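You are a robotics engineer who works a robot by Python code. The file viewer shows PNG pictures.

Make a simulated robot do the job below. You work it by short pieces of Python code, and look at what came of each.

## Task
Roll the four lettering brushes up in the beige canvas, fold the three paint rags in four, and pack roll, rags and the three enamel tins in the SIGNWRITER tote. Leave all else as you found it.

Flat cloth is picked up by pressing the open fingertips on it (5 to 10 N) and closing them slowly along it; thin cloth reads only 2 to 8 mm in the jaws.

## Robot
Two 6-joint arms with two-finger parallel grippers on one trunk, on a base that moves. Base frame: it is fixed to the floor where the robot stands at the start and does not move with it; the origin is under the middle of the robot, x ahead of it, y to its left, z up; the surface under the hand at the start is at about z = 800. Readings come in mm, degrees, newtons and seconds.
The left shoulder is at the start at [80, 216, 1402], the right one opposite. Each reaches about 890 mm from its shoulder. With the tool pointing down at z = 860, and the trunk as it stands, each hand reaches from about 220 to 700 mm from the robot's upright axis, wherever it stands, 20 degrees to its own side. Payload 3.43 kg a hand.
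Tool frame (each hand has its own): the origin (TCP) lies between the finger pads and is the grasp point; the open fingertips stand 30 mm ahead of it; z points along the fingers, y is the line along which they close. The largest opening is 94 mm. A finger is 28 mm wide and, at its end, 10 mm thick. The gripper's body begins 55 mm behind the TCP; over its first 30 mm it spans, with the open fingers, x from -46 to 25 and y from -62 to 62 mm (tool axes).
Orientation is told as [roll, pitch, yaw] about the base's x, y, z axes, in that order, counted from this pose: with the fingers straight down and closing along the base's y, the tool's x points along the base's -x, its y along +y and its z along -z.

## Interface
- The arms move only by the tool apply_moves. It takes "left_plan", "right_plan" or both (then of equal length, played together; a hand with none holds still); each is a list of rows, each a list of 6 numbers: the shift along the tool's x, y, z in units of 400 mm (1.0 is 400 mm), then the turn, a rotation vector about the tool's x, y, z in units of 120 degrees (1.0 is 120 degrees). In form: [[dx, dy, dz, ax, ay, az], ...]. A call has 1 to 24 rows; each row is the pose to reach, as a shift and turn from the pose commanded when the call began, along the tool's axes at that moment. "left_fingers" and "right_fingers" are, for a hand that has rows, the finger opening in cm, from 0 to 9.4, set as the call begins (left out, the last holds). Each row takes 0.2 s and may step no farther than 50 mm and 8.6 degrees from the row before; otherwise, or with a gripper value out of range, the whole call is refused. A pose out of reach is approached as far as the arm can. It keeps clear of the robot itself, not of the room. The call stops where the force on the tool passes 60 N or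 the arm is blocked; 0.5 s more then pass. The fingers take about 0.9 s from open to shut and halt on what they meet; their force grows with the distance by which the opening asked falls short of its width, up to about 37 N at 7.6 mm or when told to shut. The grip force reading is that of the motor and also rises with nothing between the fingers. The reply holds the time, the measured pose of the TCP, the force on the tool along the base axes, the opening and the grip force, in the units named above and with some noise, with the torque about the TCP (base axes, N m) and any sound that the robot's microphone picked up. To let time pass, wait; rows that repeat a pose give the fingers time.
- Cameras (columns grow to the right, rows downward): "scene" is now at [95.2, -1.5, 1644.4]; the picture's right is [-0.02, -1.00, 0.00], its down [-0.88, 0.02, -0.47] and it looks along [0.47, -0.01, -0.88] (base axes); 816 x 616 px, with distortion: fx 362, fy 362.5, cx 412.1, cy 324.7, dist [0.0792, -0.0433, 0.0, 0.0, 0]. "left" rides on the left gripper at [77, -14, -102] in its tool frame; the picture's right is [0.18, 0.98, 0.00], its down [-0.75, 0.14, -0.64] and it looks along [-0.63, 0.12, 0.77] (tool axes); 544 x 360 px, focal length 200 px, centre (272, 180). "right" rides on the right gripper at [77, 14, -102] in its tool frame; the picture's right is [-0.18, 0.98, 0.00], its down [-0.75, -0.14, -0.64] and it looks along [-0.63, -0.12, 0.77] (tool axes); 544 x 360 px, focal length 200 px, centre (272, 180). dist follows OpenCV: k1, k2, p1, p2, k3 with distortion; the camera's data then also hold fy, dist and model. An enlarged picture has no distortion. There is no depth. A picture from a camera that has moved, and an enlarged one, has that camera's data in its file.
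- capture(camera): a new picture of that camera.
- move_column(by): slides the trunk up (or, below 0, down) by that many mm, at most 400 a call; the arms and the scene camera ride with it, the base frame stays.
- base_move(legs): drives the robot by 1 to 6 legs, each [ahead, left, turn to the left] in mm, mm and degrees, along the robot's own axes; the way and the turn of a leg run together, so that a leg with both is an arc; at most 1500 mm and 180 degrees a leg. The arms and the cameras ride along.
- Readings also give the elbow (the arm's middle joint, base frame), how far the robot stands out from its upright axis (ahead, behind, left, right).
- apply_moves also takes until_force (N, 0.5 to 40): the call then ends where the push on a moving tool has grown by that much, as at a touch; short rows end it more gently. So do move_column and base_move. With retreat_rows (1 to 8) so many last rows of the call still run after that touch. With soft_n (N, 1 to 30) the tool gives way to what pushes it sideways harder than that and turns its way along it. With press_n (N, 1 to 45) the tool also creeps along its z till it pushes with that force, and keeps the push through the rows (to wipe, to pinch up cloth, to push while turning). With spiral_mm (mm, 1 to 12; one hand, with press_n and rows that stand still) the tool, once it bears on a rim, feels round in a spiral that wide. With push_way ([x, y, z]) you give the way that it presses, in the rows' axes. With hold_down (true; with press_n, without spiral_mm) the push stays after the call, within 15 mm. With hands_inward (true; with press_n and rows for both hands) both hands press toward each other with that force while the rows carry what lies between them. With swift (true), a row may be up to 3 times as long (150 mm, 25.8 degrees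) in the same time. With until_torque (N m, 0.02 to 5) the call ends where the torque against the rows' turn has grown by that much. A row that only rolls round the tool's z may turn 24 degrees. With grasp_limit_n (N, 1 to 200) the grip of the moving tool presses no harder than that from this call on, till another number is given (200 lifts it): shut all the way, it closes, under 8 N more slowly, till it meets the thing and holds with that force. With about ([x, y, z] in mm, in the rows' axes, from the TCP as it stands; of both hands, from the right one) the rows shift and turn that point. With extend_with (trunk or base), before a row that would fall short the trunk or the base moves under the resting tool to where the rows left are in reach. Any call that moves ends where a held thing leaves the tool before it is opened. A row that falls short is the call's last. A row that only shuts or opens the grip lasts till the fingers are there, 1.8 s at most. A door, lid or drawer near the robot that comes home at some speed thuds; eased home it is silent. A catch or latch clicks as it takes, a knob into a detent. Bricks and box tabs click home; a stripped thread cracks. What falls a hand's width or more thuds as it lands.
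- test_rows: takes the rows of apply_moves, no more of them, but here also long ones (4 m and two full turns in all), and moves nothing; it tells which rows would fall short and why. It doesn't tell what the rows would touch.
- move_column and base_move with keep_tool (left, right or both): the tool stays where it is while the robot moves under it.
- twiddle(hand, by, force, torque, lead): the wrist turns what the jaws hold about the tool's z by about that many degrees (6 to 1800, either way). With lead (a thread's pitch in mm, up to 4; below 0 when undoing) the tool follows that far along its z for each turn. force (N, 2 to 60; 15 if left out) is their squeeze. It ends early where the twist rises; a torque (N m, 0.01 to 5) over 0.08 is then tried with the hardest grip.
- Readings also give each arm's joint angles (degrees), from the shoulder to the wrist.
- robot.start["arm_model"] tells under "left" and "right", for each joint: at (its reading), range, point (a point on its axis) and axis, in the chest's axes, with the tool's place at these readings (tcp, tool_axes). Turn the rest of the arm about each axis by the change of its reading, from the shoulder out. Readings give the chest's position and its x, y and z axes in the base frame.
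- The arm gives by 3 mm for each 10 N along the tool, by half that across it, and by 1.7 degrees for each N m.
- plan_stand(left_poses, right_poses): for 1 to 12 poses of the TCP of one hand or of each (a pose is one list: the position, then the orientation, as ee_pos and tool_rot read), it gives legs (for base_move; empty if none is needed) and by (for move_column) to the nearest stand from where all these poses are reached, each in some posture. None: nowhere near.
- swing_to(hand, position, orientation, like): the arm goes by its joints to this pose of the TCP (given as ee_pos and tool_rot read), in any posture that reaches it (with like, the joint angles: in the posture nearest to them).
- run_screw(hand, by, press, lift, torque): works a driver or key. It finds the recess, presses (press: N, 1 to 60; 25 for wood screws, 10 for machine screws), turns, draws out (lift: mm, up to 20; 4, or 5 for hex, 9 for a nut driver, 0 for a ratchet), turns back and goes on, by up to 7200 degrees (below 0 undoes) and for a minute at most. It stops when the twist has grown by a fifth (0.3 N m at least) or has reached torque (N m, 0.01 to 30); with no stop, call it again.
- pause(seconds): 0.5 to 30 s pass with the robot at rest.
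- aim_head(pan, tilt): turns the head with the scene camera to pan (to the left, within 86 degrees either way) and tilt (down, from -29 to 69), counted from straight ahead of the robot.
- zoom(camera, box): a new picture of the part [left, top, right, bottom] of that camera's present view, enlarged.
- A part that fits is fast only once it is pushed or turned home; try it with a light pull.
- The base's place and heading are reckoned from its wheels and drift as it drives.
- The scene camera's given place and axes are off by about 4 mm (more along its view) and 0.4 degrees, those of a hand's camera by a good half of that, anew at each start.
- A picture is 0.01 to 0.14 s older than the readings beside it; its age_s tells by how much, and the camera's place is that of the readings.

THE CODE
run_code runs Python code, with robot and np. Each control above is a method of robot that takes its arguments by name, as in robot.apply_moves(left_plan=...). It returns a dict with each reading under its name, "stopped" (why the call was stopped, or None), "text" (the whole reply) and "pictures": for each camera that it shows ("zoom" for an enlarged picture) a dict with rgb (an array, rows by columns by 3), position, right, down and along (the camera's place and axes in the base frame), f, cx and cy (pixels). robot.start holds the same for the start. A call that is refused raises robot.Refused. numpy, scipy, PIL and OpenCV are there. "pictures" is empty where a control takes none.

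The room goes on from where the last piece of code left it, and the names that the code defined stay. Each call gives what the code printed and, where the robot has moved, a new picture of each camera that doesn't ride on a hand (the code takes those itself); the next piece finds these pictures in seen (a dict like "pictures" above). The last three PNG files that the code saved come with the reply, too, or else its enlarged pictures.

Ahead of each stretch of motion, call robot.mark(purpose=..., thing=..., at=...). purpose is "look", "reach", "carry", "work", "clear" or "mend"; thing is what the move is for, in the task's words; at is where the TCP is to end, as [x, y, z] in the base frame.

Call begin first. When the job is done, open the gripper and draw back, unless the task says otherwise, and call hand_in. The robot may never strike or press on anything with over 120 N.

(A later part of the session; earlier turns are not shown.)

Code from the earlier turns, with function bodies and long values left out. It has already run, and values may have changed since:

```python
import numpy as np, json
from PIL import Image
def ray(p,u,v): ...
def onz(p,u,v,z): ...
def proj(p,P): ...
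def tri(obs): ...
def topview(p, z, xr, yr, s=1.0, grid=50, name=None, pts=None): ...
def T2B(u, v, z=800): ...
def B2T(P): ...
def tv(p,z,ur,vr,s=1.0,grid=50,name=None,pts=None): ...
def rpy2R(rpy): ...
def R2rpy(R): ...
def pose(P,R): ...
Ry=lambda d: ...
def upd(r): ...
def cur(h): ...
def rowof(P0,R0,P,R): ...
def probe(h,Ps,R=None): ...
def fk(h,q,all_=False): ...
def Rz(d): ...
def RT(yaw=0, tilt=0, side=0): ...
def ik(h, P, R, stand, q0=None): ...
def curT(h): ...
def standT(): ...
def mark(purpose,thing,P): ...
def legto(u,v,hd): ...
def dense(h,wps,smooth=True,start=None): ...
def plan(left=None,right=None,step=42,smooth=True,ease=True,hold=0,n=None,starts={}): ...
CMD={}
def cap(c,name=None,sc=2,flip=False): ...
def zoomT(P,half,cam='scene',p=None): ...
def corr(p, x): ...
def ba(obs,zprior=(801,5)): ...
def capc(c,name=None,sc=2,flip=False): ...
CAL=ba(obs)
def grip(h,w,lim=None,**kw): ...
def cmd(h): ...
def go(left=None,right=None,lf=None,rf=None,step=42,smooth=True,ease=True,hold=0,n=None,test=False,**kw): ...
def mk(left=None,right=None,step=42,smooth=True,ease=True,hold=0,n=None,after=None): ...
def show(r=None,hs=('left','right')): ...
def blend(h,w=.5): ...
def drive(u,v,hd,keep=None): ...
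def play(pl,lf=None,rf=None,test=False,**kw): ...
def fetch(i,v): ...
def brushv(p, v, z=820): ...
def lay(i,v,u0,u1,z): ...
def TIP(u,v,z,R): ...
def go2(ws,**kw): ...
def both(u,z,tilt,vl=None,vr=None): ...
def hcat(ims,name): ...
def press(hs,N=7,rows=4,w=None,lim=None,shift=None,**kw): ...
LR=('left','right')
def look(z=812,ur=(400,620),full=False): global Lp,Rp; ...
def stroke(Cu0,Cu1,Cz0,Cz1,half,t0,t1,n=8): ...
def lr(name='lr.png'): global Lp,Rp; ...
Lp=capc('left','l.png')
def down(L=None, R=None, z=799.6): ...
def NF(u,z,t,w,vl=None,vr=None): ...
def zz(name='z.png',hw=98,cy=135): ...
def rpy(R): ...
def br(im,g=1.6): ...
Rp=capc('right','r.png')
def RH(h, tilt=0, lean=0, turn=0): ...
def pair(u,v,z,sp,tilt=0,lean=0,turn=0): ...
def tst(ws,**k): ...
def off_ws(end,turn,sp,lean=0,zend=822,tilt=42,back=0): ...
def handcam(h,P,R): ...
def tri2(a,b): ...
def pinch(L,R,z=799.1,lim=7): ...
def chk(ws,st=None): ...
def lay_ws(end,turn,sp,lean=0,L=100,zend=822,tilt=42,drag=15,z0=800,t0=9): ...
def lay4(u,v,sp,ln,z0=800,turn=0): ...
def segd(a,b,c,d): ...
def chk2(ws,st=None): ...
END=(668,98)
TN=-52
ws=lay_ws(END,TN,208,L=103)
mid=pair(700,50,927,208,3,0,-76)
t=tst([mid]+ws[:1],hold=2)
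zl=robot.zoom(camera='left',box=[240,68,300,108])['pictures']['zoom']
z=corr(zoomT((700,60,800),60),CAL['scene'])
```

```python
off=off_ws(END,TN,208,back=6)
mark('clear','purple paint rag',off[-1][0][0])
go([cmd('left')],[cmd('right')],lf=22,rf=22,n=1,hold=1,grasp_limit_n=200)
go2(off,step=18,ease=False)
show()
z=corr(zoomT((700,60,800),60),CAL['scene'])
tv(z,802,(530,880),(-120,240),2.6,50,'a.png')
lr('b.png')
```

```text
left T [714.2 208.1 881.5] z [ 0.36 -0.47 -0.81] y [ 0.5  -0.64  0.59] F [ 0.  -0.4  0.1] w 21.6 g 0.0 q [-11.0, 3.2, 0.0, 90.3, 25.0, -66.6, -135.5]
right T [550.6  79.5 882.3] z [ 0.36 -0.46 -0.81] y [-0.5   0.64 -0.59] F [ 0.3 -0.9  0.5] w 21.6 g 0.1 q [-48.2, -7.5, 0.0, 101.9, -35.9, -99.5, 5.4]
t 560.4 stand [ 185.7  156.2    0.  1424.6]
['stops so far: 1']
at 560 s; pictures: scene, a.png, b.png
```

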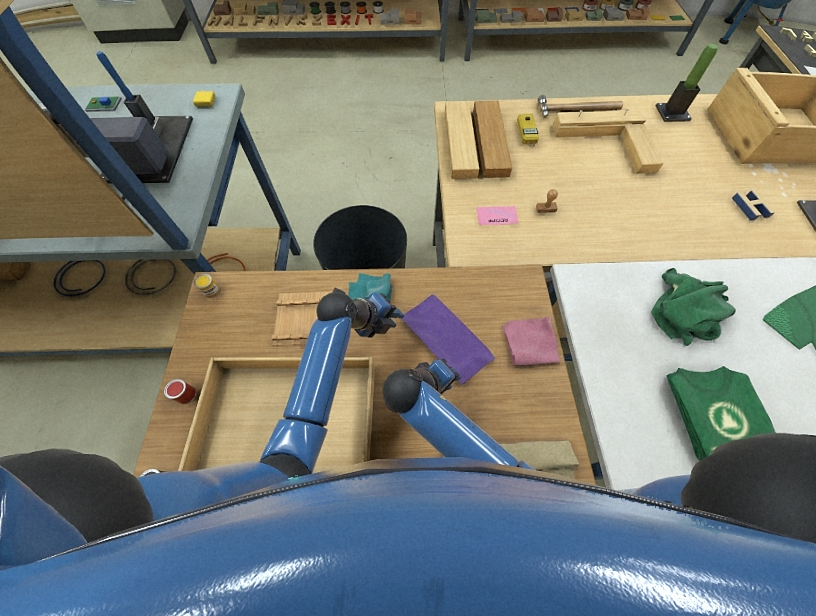

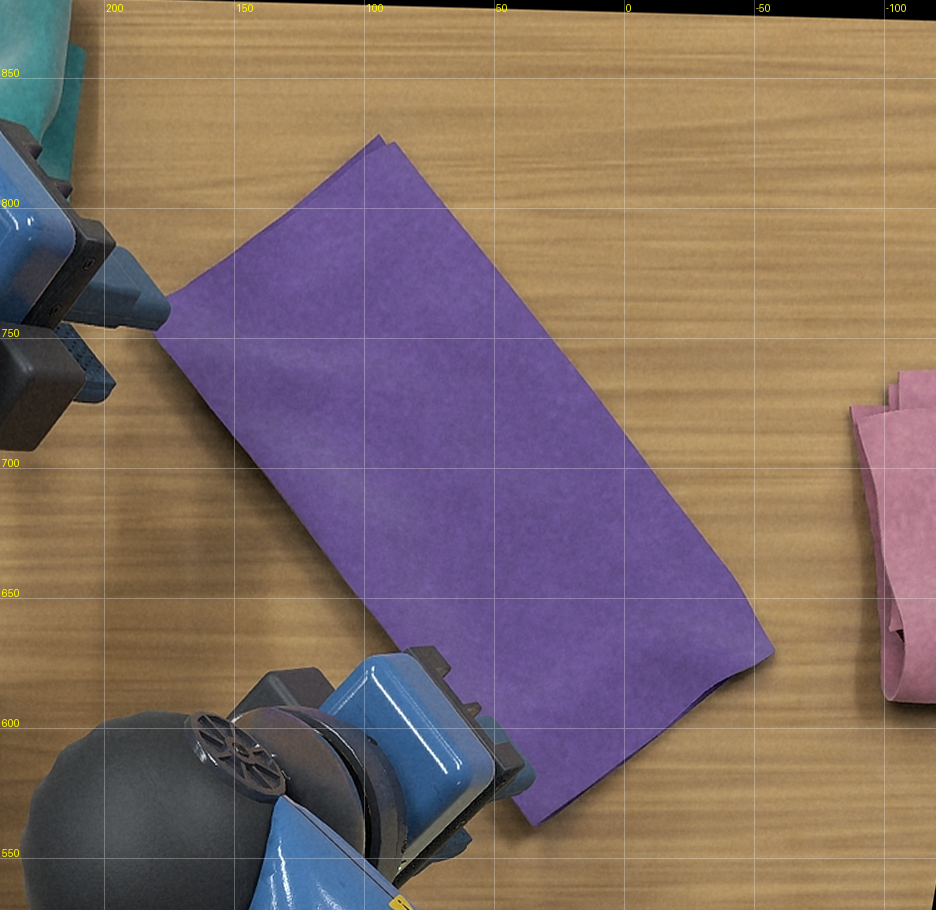

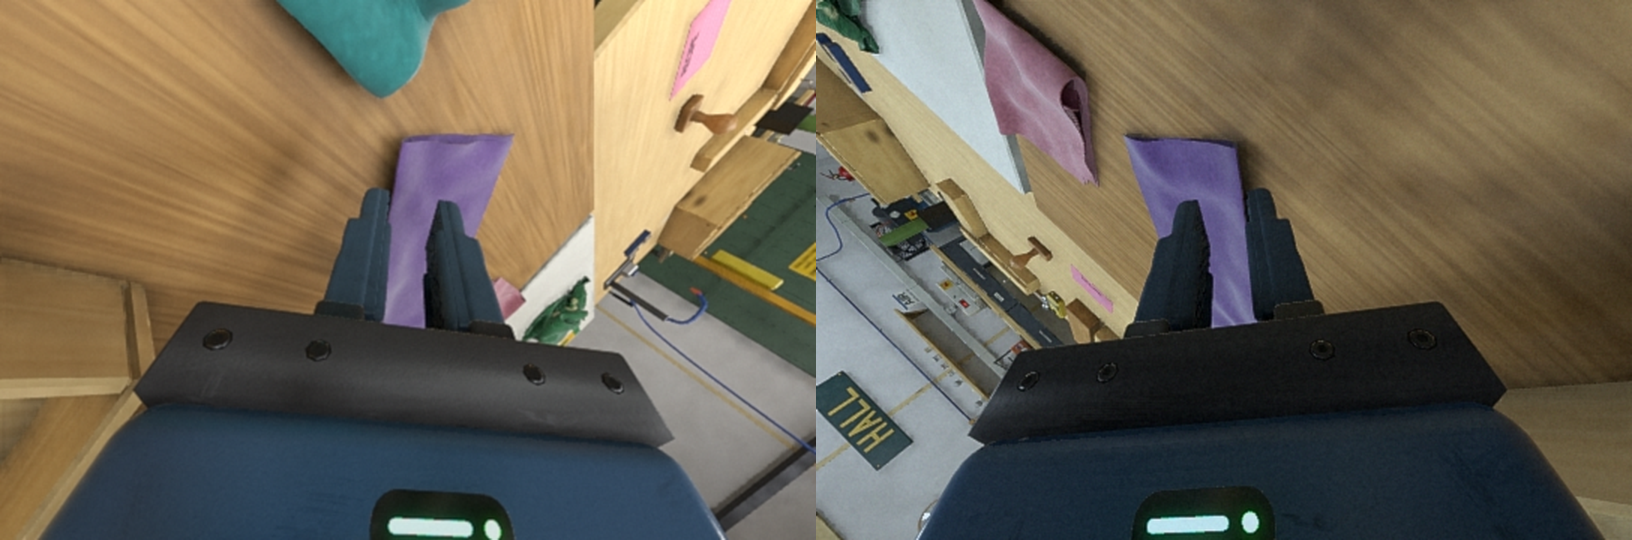

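```python
C=(694,62); T2=37.3
ws=[pair(660,108,872,200,17,-2,-24),pair(684,76,860,140,3,-7,18),pair(*C,832,77,0,-9.5,T2)]
chk2(ws+[pair(*C,800,74,0,-9.7,T2),pair(*C,908,74,0,-9.7,T2)])
t=tst(ws,hold=2); print(t)
if t.startswith('every'):
    mark('reach','purple paint rag',pair(*C,800,74,0,-9.7,T2)[0][0])
    go2(ws,lf=88,rf=88)
    show(); lr('b.png')
    hcat([tv(p,802,(530,880),(-100,230),2.3,50) for p in (Lp,Rp)],'a.png')
```

```text
-20 el  94 w  -85 r  -94 e   0 |  -19 el 111 w  -89 r  -49 e   0 |  foreL-handR 214 foreR-handL 215 fore-fore 214
 -29 el  88 w  -92 r  -43 e   0 |   -5 el  86 w  -97 r -102 e   0 |  foreL-handR 192 foreR-handL 187 fore-fore 189
 -33 el  76 w  -84 r  -20 e   0 |   -7 el  70 w  -95 r -120 e   0 |  foreL-handR 154 foreR-handL 136 fore-fore 136
 -33 el  69 w  -77 r  -20 e   0 |   -7 el  63 w  -89 r -121 e   0 |  foreL-handR 153 foreR-handL 136 fore-fore 136
 -33 el  89 w  -97 r  -19 e   0 |   -7 el  84 w -109 r -118 e   0 |  foreL-handR 153 foreR-handL 132 fore-fore 135
every row is in reach
left T [667.1  96.1 862. ] z [ 0.1  -0.13 -0.99] y [0.79 0.61 0.  ] F [-0.9  0.7  0.4] w 87.8 g 0.1 q [-33.9, 15.8, 0.0, 76.9, 2.9, -83.9, -18.7]
right T [720.1  27.2 862. ] z [-0.1   0.13 -0.99] y [-0.8 -0.6  0. ] F [-0.9 -0.8 -0.7] w 88.0 g 0.0 q [-6.9, 19.4, 0.0, 71.7, 8.0, -95.9, -119.8]
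t 563.9 stand [ 185.7  156.2    0.  1424.6]
['stops so far: 1']
at 564 s; pictures: scene, b.png, a.png
```

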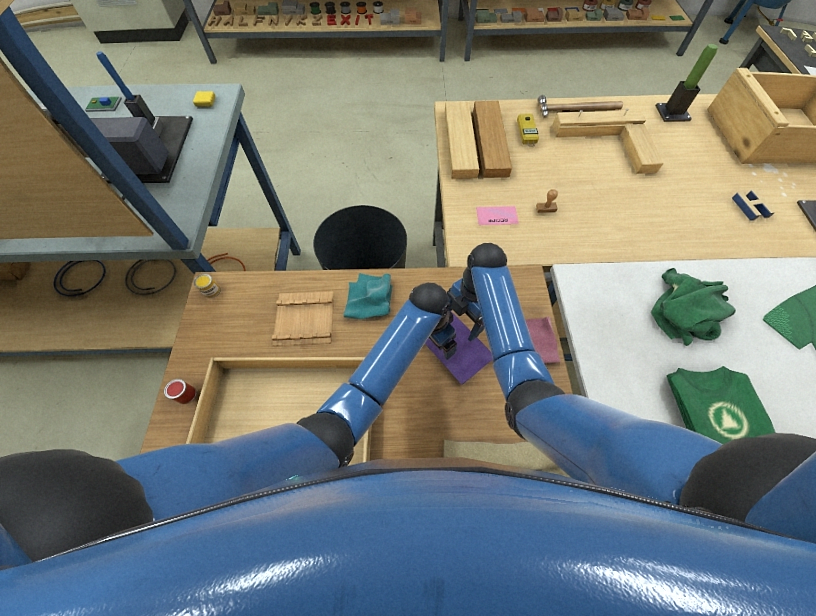

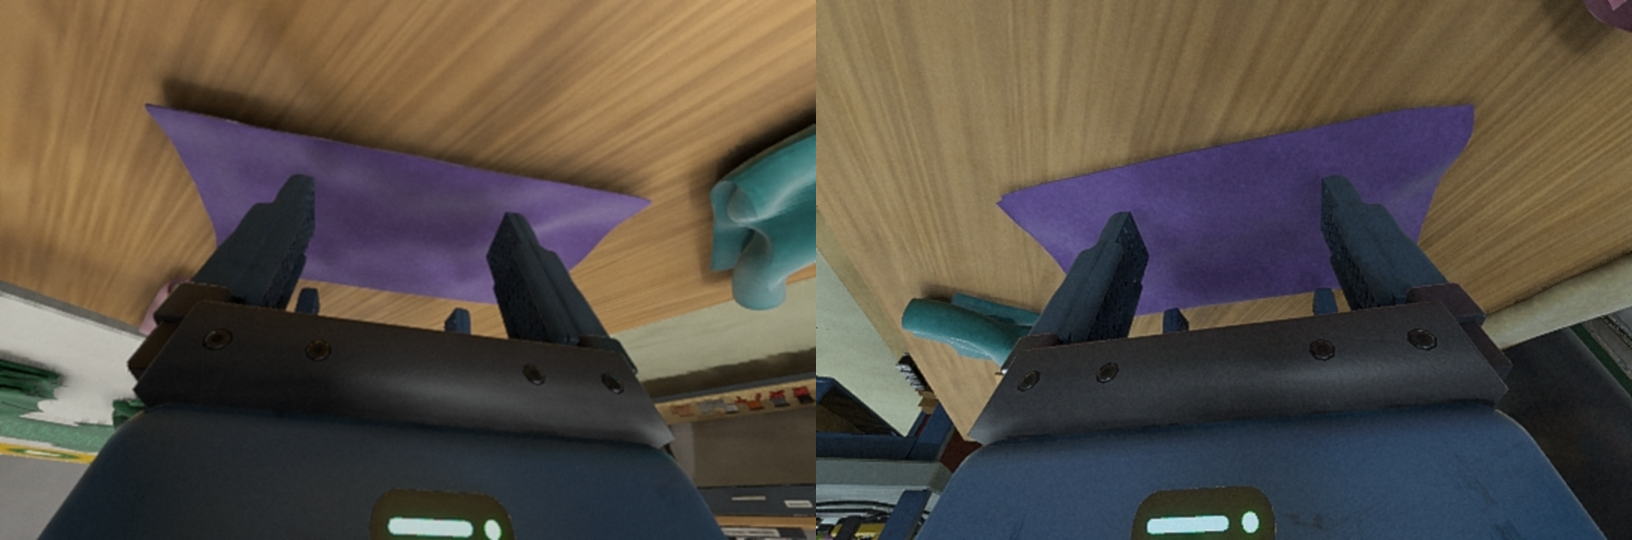

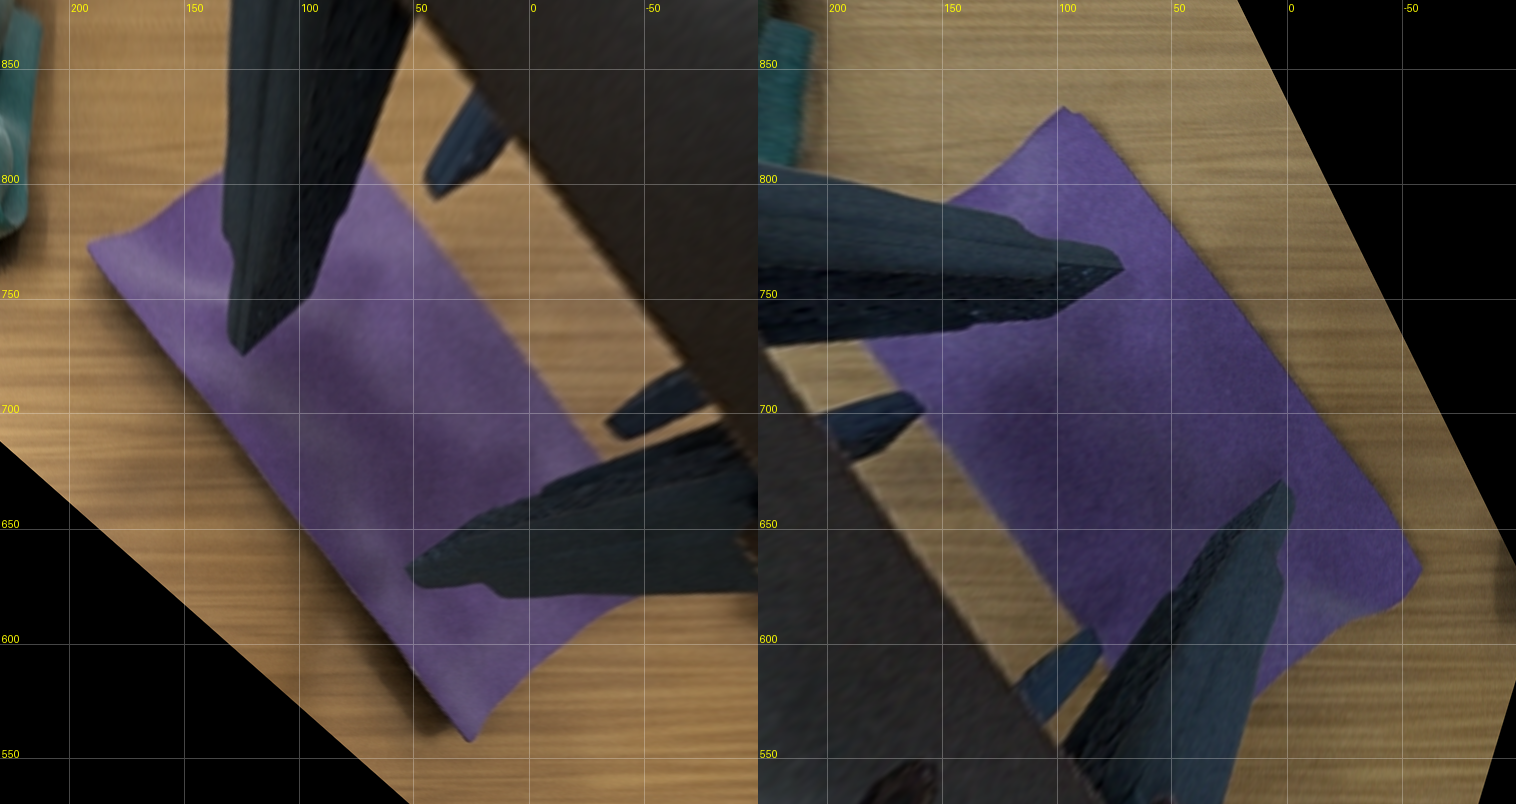

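```python
C=(697,64.8)
go2([pair(*C,z,75,0,-9.5,T2) for z in (812,805,800.3)],step=8,ease=False,smooth=False); show()
grip(LR,40,7); grip(LR,0,200); CMD.clear(); show()
lr('b.png'); zz('z.png')
```

```text
left T [671.3  98.6 833.5] z [ 0.1  -0.13 -0.99] y [0.8 0.6 0. ] F [ 0.9 -0.3  7.5] w 87.6 g 0.1 q [-33.1, 17.0, 0.0, 69.9, 3.4, -77.8, -20.2]
right T [722.6  31.1 834.1] z [-0.09  0.13 -0.99] y [-0.8 -0.6 -0. ] F [-0.3 -2.2  7.4] w 88.0 g 0.1 q [-7.3, 21.0, 0.0, 64.0, 8.0, -89.6, -120.1]
t 565.3 stand [ 185.7  156.2    0.  1424.9]
['stops so far: 1']
left T [671.9  97.8 833.5] z [ 0.1  -0.14 -0.99] y [0.8  0.61 0.  ] F [-1.2 -1.8 10. ] w 6.1 g 19.6 q [-33.2, 16.9, 0.0, 70.0, 3.3, -77.8, -20.0]
right T [723.5  31.7 834.2] z [-0.09  0.13 -0.99] y [-0.79 -0.61 -0.01] F [-0.7 -0.2  6.7] w 6.8 g 21.2 q [-7.3, 21.0, 0.0, 64.1, 8.2, -89.6, -120.5]
t 575.0 stand [ 185.7  156.2    0.  1424.6]
['stops so far: 1']
at 575 s; pictures: scene, b.png, z.png
```

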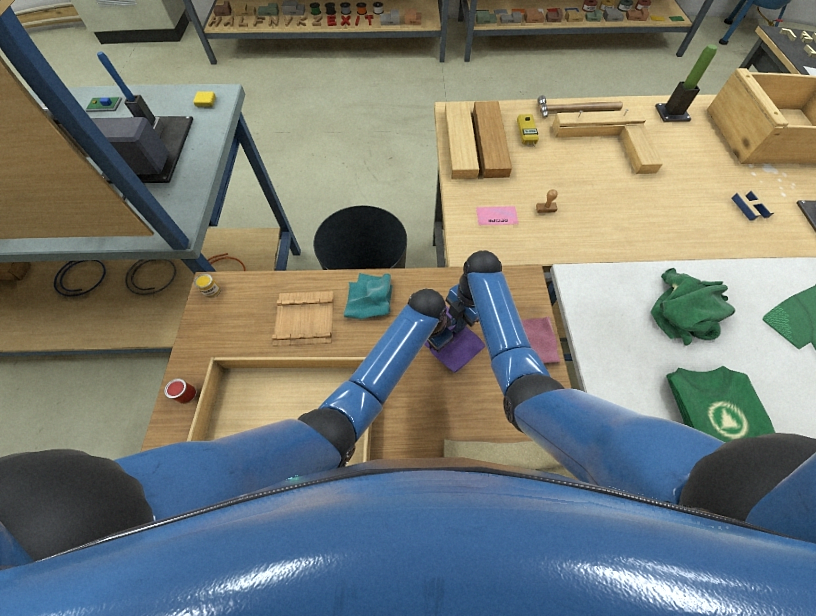

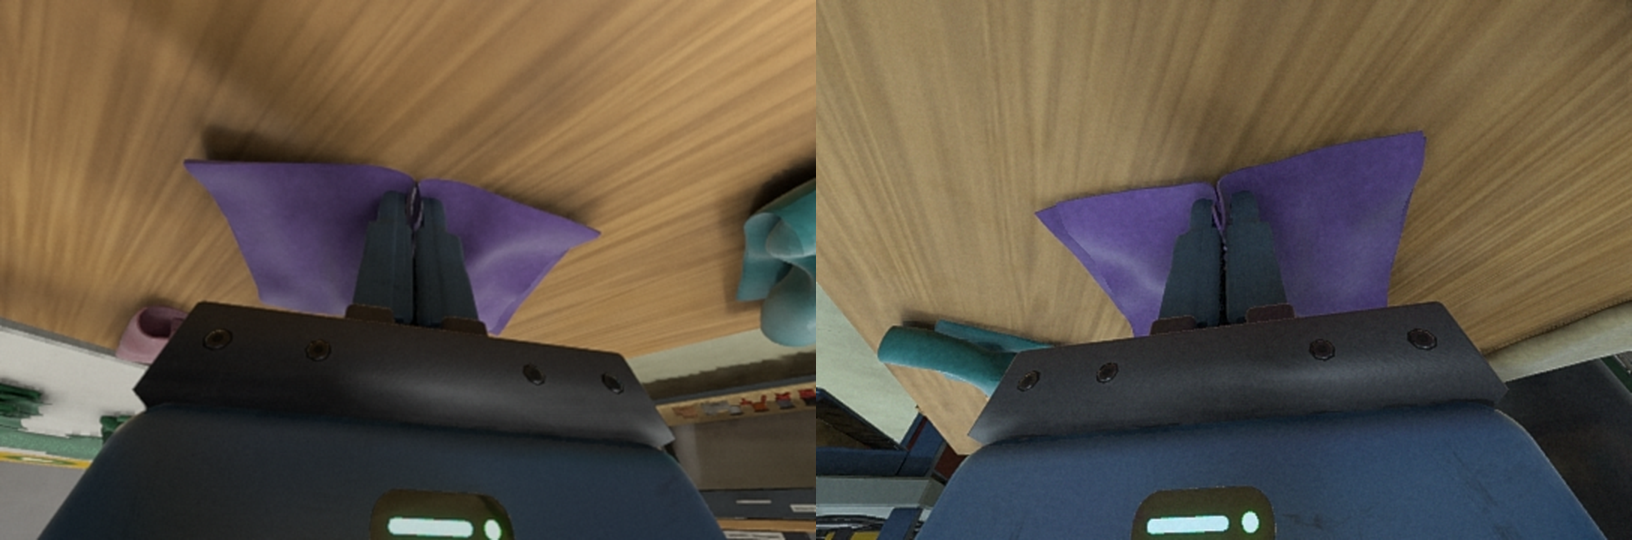

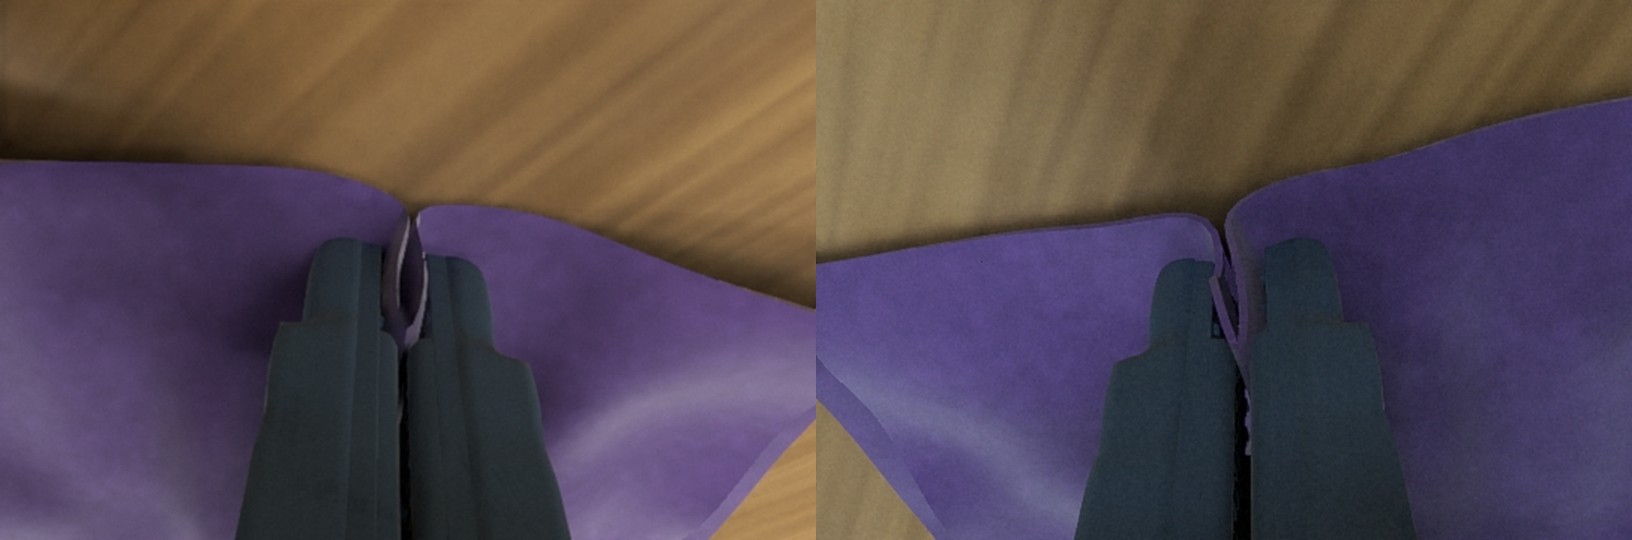

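```python
sp,ln=75,-9.5
ws=[pair(*C,815,sp,0,ln,T2),pair(*C,860,sp,0,ln,T2),pair(695,66,900,sp,3,ln,T2-3),pair(680,95,935,sp,12,ln,18),pair(655,135,958,sp,22,ln,0)]
chk2(ws)
t=tst(ws,hold=2); print(t)
if t.startswith('every'):
    mark('work','purple paint rag',ws[-1][0][0])
    go2(ws,step=18)
    show(); zz('z.png',70,120)
    z=corr(zoomT((485,440,830),95),CAL['scene']); Image.fromarray(z['rgb']).save('a.png')
    hcat([tv(z,862,(330,660),(220,660),1.8,50),tv(z,808,(330,660),(220,660),1.8,50)],'b.png')
```

```text
-33 el  72 w  -80 r  -20 e   0 |   -8 el  65 w  -92 r -120 e   0 |  foreL-handR 145 foreR-handL 126 fore-fore 127
 -33 el  81 w  -88 r  -20 e   0 |   -8 el  75 w -100 r -119 e   0 |  foreL-handR 149 foreR-handL 128 fore-fore 129
 -34 el  89 w  -95 r  -22 e   0 |   -7 el  85 w -105 r -115 e   0 |  foreL-handR 149 foreR-handL 129 fore-fore 132
 -32 el 102 w  -97 r  -41 e   0 |  -10 el 104 w -102 r  -96 e   0 |  foreL-handR 151 foreR-handL 150 fore-fore 152
 -28 el 116 w  -93 r  -64 e   0 |  -21 el 119 w  -93 r  -70 e   0 |  foreL-handR 152 foreR-handL 152 fore-fore 154
every row is in reach
left T [645.  178.2 981.8] z [ 0.36 -0.16 -0.92] y [ 0.93 -0.    0.37] F [-0.9  0.2  0.3] w 5.5 g 37.1 q [-28.6, 0.5, 0.0, 115.7, -1.9, -92.8, -63.9]
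right T [644.4  92.2 981.7] z [ 0.36  0.16 -0.92] y [-0.93  0.   -0.37] F [-0.6  0.3 -1.4] w 6.5 g 19.5 q [-21.0, -2.6, 0.0, 119.2, 1.3, -93.1, -70.4]
t 579.3 stand [ 185.7  156.2    0.  1424.6]
['stops so far: 1']
at 580 s; pictures: scene, z.png, a.png, b.png
```

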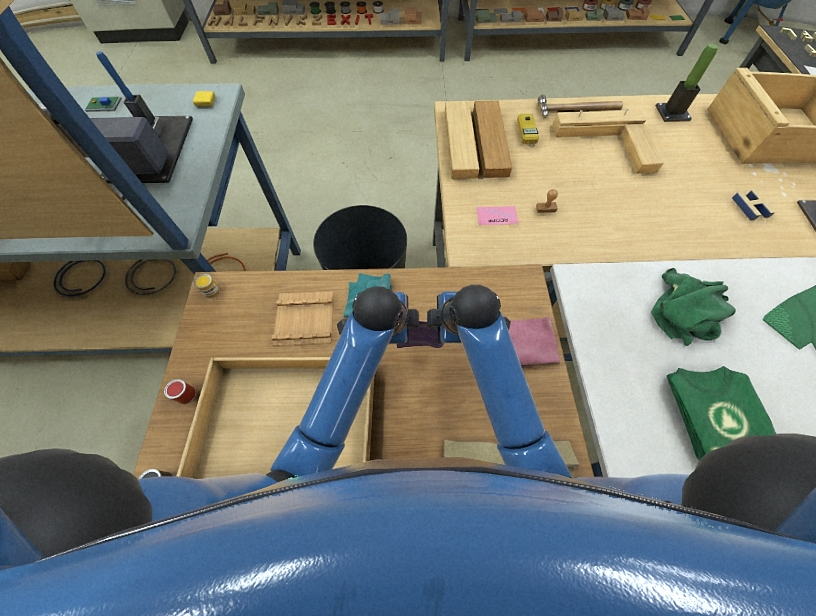

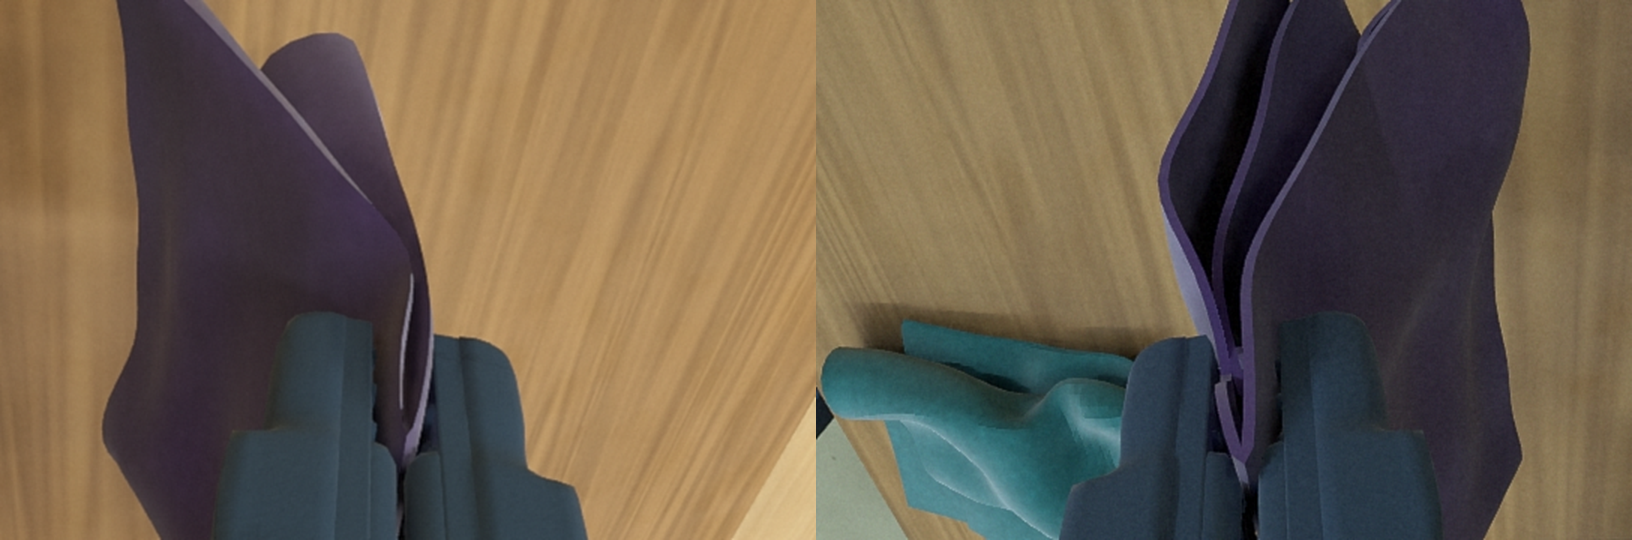

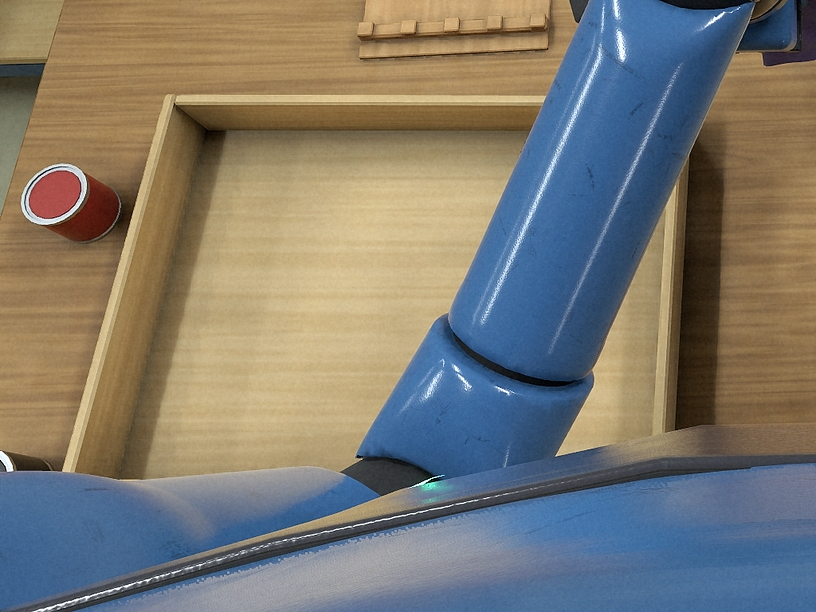

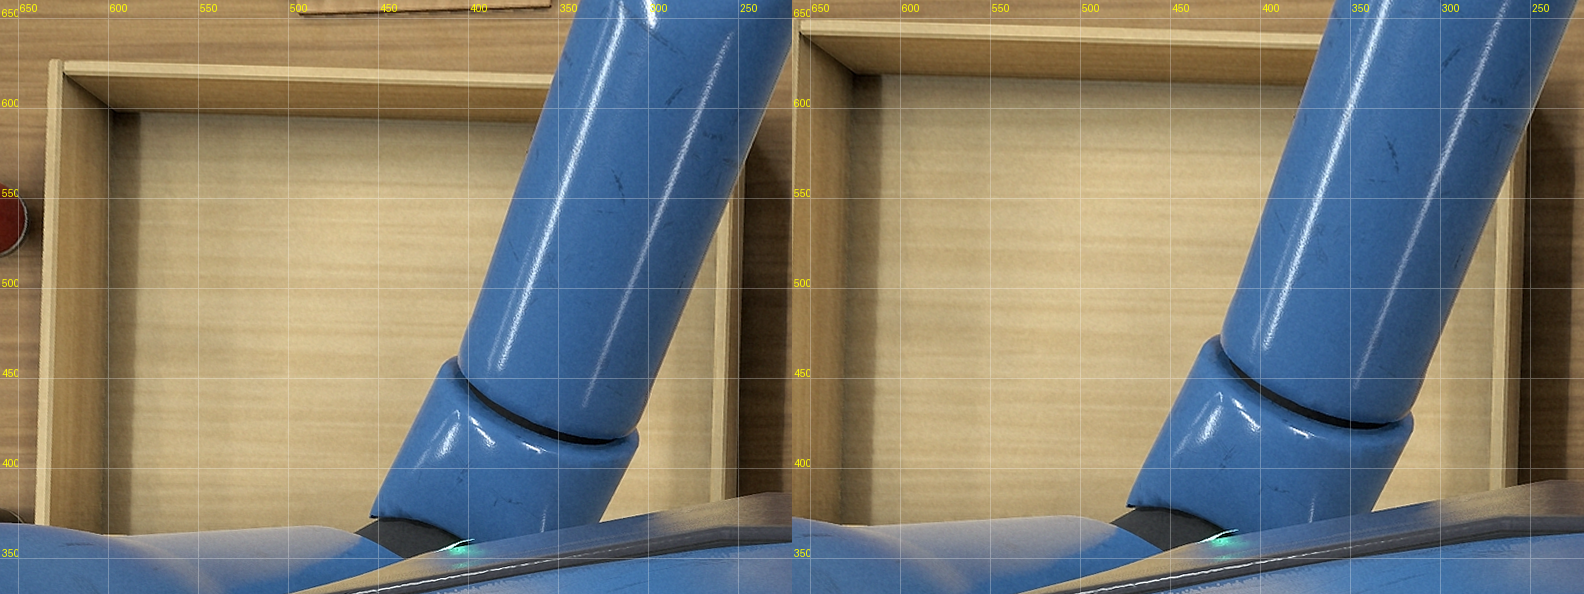

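```python
lr('b.png')
def layT(u,v,sp,ln,z0=808,turn=-1.8,top=True):
    d=Rz(turn)@np.array([1.,0,0])
    W=((92,150,24),(91,112,31),(84,84,38),(52,59,43),(18,36,45),(0,26,45))
    return [pair(u+d[0]*s,v+d[1]*s,z0+z,sp,t,ln,turn) for s,z,t in W[0 if top else 1:]]
def offT(u,v,sp,ln,z0=808,turn=-1.8):
    d=Rz(turn)@np.array([1.,0,0])
    return [pair(u+d[0]*s,v+d[1]*s,z0+z,sp,t,ln,turn) for s,z,t in ((-17,34,45),(-36,54,43),(-42,90,36))]
s=standT()
for u0,dv in ((40,0),(80,0),(120,0),(80,100),(120,100)):
    U=496-u0+s[0]; V=s[1]+dv
    w=layT(U,V,sp,ln)+offT(U,V,sp,ln)
    print(u0,dv); chk2([w[0],w[5],w[7]])
    print(tst([w[0],w[3],w[5],w[7]],hold=2,step=48,ease=False))
```

```text
40 0
 -20 el 105 w  -89 r  -73 e   0 |  -21 el 105 w  -89 r  -70 e   0 |  foreL-handR 150 foreR-handL 148 fore-fore 151
 -32 el 100 w  -41 r  -55 e   0 |  -35 el  99 w  -44 r  -46 e   0 |  foreL-handR 149 foreR-handL 148 fore-fore 151
 -36 el 109 w  -49 r  -53 e   0 |  -39 el 109 w  -52 r  -45 e   0 |  foreL-handR 148 foreR-handL 148 fore-fore 150
every row is in reach
80 0
 -22 el 112 w  -90 r  -71 e   0 |  -23 el 112 w  -90 r  -68 e   0 |  foreL-handR 154 foreR-handL 152 fore-fore 155
 -38 el 103 w  -42 r  -46 e   0 |  -40 el 103 w  -45 r  -38 e   0 |  foreL-handR 150 foreR-handL 150 fore-fore 152
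 -43 el 113 w  -50 r  -44 e   0 |  -46 el 112 w  -53 r  -36 e   0 |  foreL-handR 150 foreR-handL 149 fore-fore 152
every row is in reach
120 0
 -25 el 118 w  -91 r  -69 e   0 |  -26 el 119 w  -91 r  -65 e   0 |  foreL-handR 148 foreR-handL 150 fore-fore 152
 -45 el 107 w  -44 r  -36 e   0 |  -48 el 106 w  -48 r  -28 e   0 |  foreL-handR 150 foreR-handL 149 fore-fore 152
 -52 el 115 w  -53 r  -32 e   0 |  -56 el 115 w  -57 r  -25 e   0 |  foreL-handR 146 foreR-handL 148 fore-fore 149
every row is in reach
80 100
  -7 el 116 w  -92 r  -85 e   0 |  -36 el 103 w  -89 r  -56 e   0 |  foreL-handR 146 foreR-handL 147 fore-fore 149
 -11 el 108 w  -35 r  -88 e   0 |  -55 el  94 w  -55 r  -23 e   0 |  foreL-handR 149 foreR-handL 149 fore-fore 151
 -13 el 117 w  -41 r  -84 e   0 |  -60 el 103 w  -63 r  -23 e   0 |  foreL-handR 149 foreR-handL 149 fore-fore 151
every row is in reach
120 100
  -8 el 123 w  -92 r  -84 e   0 |  -39 el 109 w  -91 r  -53 e   0 |  foreL-handR 150 foreR-handL 149 fore-fore 152
 -14 el 111 w  -32 r  -82 e   0 |  -62 el  97 w  -59 r  -17 e   0 |  foreL-handR 154 foreR-handL 154 fore-fore 156
 -18 el 119 w  -37 r  -77 e   0 |  -68 el 105 w  -68 r  -17 e   0 |  foreL-handR 149 foreR-handL 149 fore-fore 151
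right hand would fall short: row 10, 11, 12, 13 (row 10: the arm would meet the robot's body; short by 12.0 mm and 0.0 degrees; no clear posture reaches the last pose from here; it does with the base 0.0 mm ahead and 100.0 to the
at 585 s; pictures: scene, b.png
```

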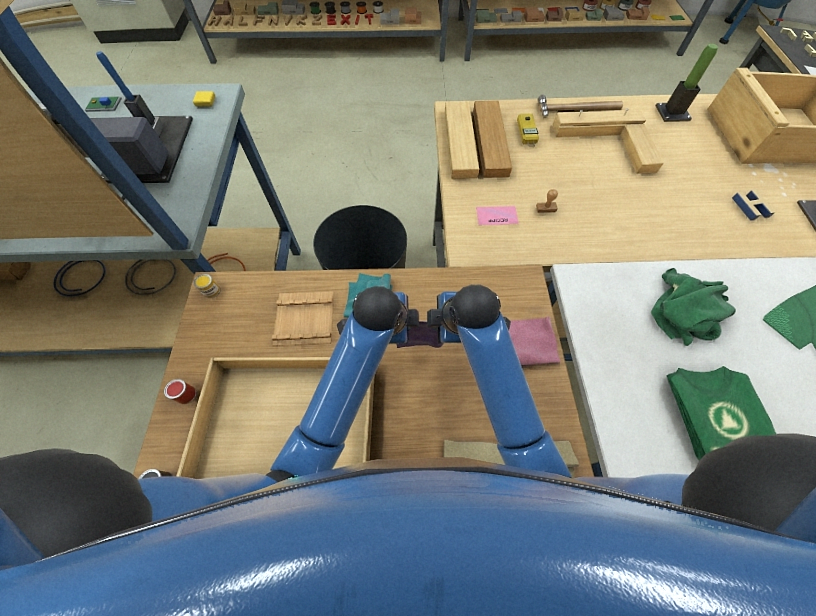

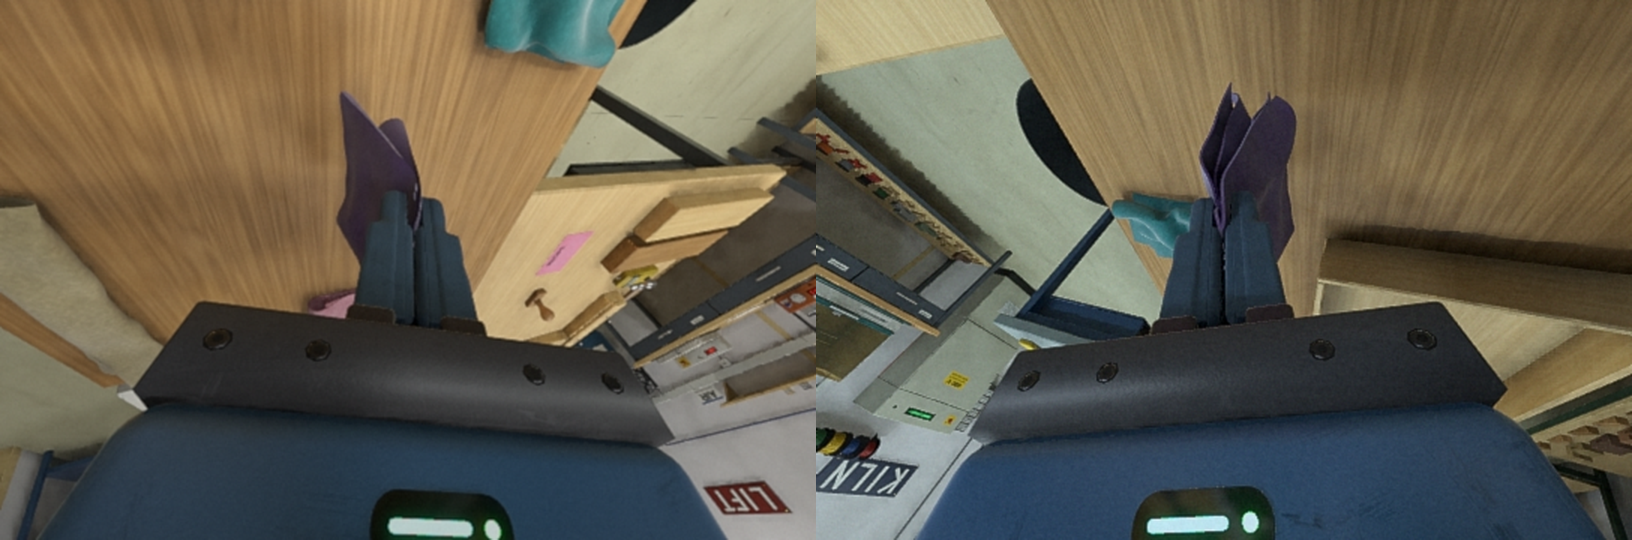

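```python
mark('carry','purple paint rag',(475,522,855))
drive(102,450,0)
show(); lr('c.png')
z=corr(zoomT((485,440,830),110),CAL['scene']); Image.fromarray(z['rgb']).save('a.png')
hcat([tv(z,862,(330,660),(220,660),1.8,50),tv(z,808,(330,660),(220,660),1.8,50)],'b.png')
```

```text
left T [560.5 476.3 982.4] z [ 0.36 -0.17 -0.92] y [ 0.93 -0.    0.37] F [-0.3 -1.4  1.6] w 5.5 g 37.1 q [-28.5, 0.5, 0.0, 115.8, -1.6, -92.8, -63.8]
right T [560.  390.3 981.9] z [ 0.36  0.16 -0.92] y [-0.93  0.   -0.37] F [-1.5  1.1 -0.7] w 6.5 g 19.3 q [-21.0, -2.6, 0.0, 119.2, 1.3, -93.1, -70.4]
t 587.7 stand [1.0590e+02 4.5780e+02 1.0000e-01 1.4246e+03]
['stops so far: 1']
at 589 s; pictures: scene, c.png, a.png, b.png
```

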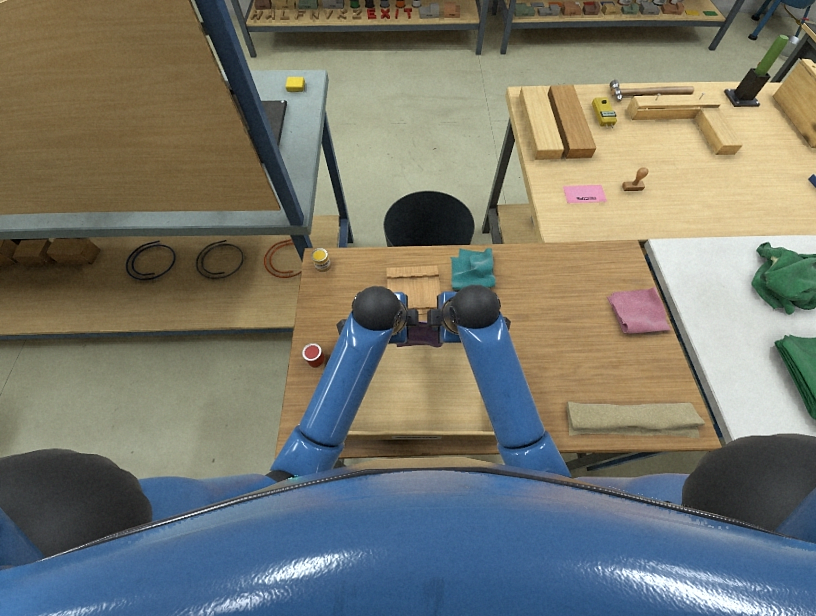

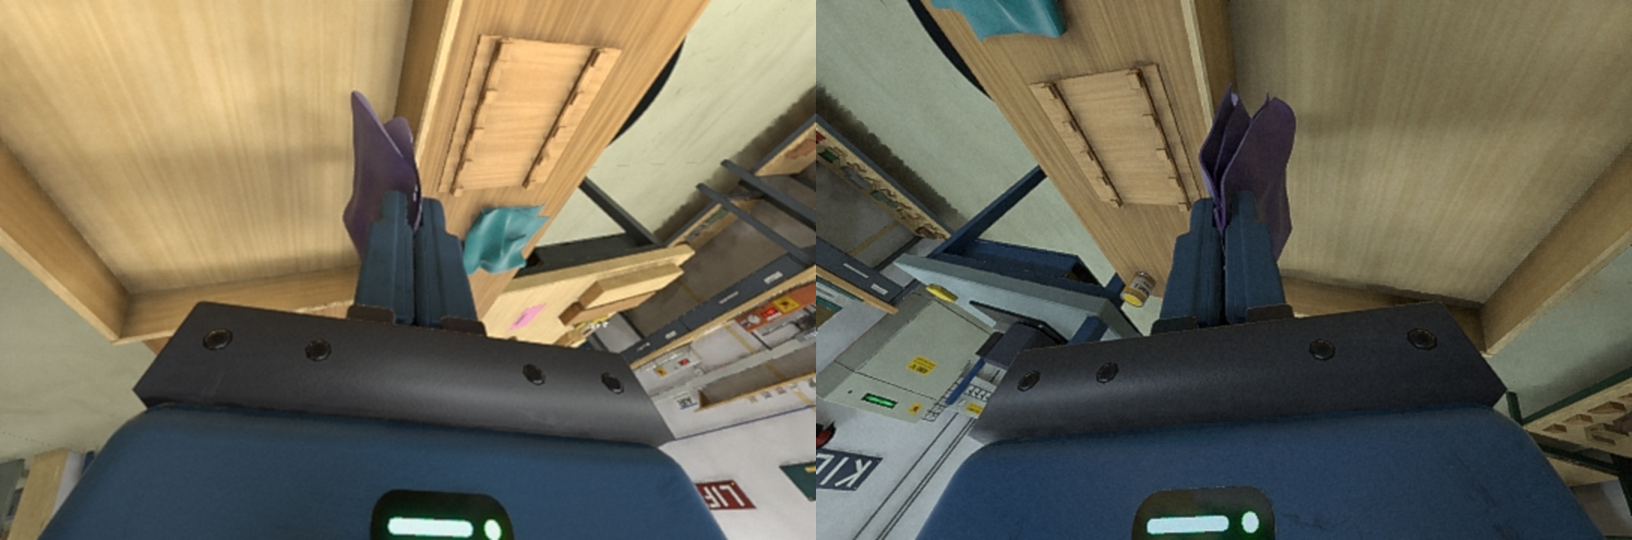

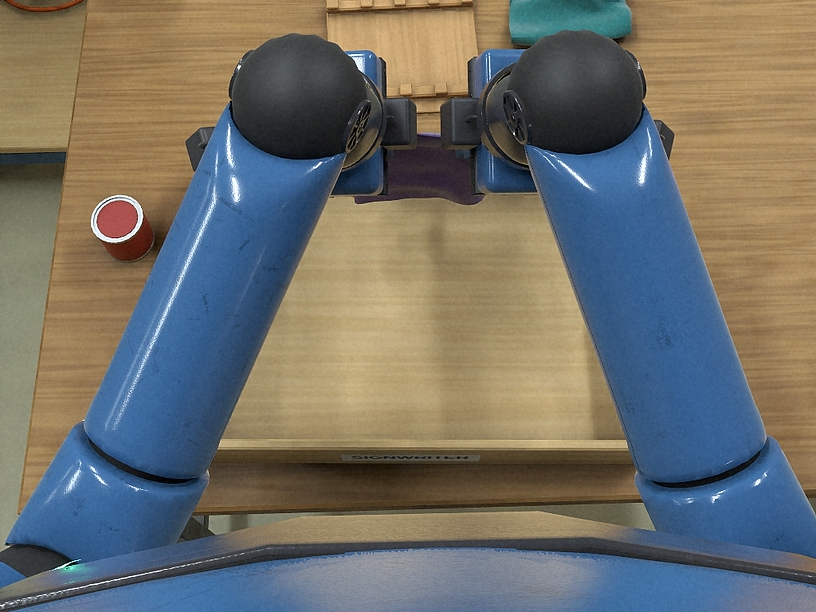

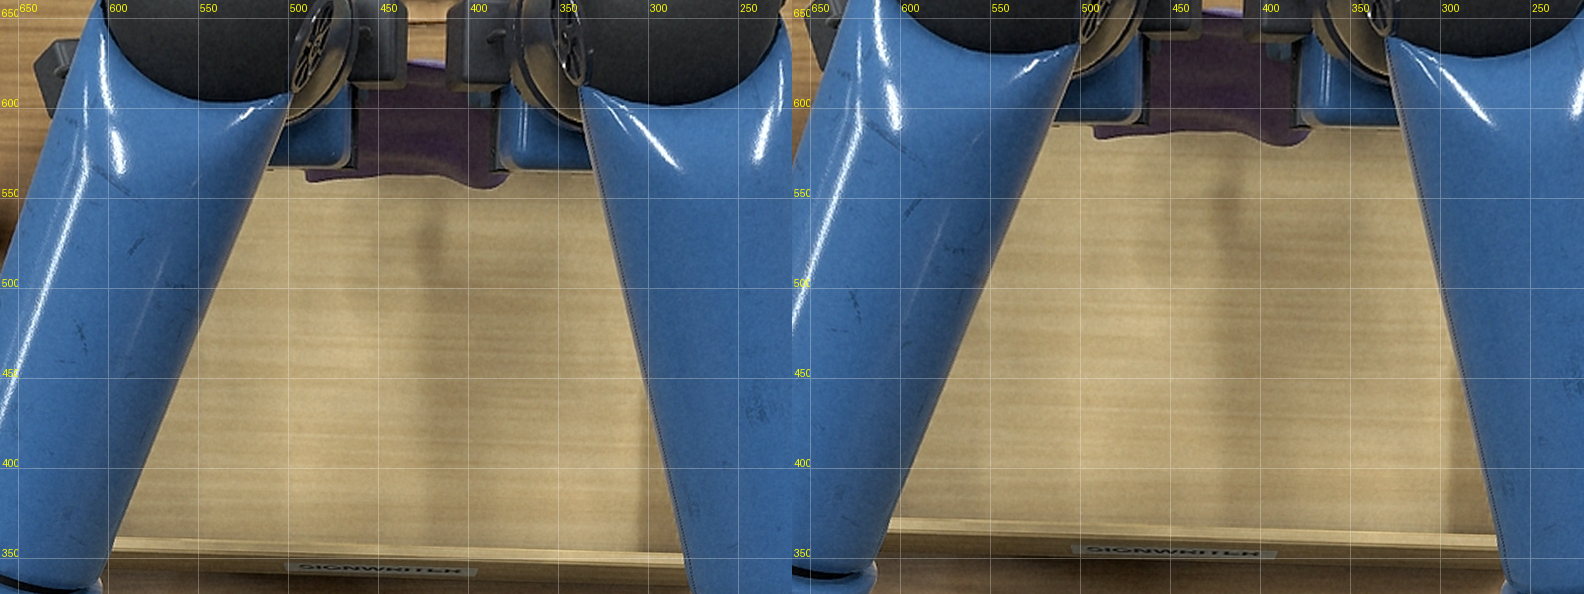

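```python
def layT(u,v,sp,ln,z0=808,turn=-1.8,W=None):
    d=Rz(turn)@np.array([1.,0,0])
    W=W or ((80,142,24),(88,116,28),(103,96,33),(82,80,39),(50,58,43),(18,36,45),(0,26,45))
    return [pair(u+d[0]*s,v+d[1]*s,z0+z,sp,t,ln,turn) for s,z,t in W]
def offT(u,v,sp,ln,z0=808,turn=-1.8):
    d=Rz(turn)@np.array([1.,0,0])
    return [pair(u+d[0]*s,v+d[1]*s,z0+z,sp,t,ln,turn) for s,z,t in ((-16,35,45),(-31,55,43),(-36,92,36))]
E=(494,484)
w=layT(*E,sp,ln); o=offT(*E,sp,ln)
t=tst(w+o,hold=2,step=30); print(t)
if t.startswith('every'):
    go2(w,step=17); show(); lr('b.png'); zz('z.png',110,125)
```

```text
every row is in reach
left T [474.6 526.2 854.8] z [ 0.69 -0.19 -0.7 ] y [ 0.71 -0.02  0.71] F [-1.8  0.8  0.3] w 5.2 g 36.4 q [-36.3, -26.2, 0.0, 107.3, -23.8, -39.7, -46.7]
right T [472.3 441.  854.7] z [ 0.7   0.14 -0.7 ] y [-0.71  0.02 -0.71] F [0.2 1.2 0.7] w 6.3 g 19.1 q [-50.3, -20.0, 0.0, 103.3, -35.7, -50.5, -26.9]
t 593.4 stand [1.0590e+02 4.5770e+02 1.0000e-01 1.4246e+03]
['stops so far: 1']
at 595 s; pictures: scene, b.png, z.png
```

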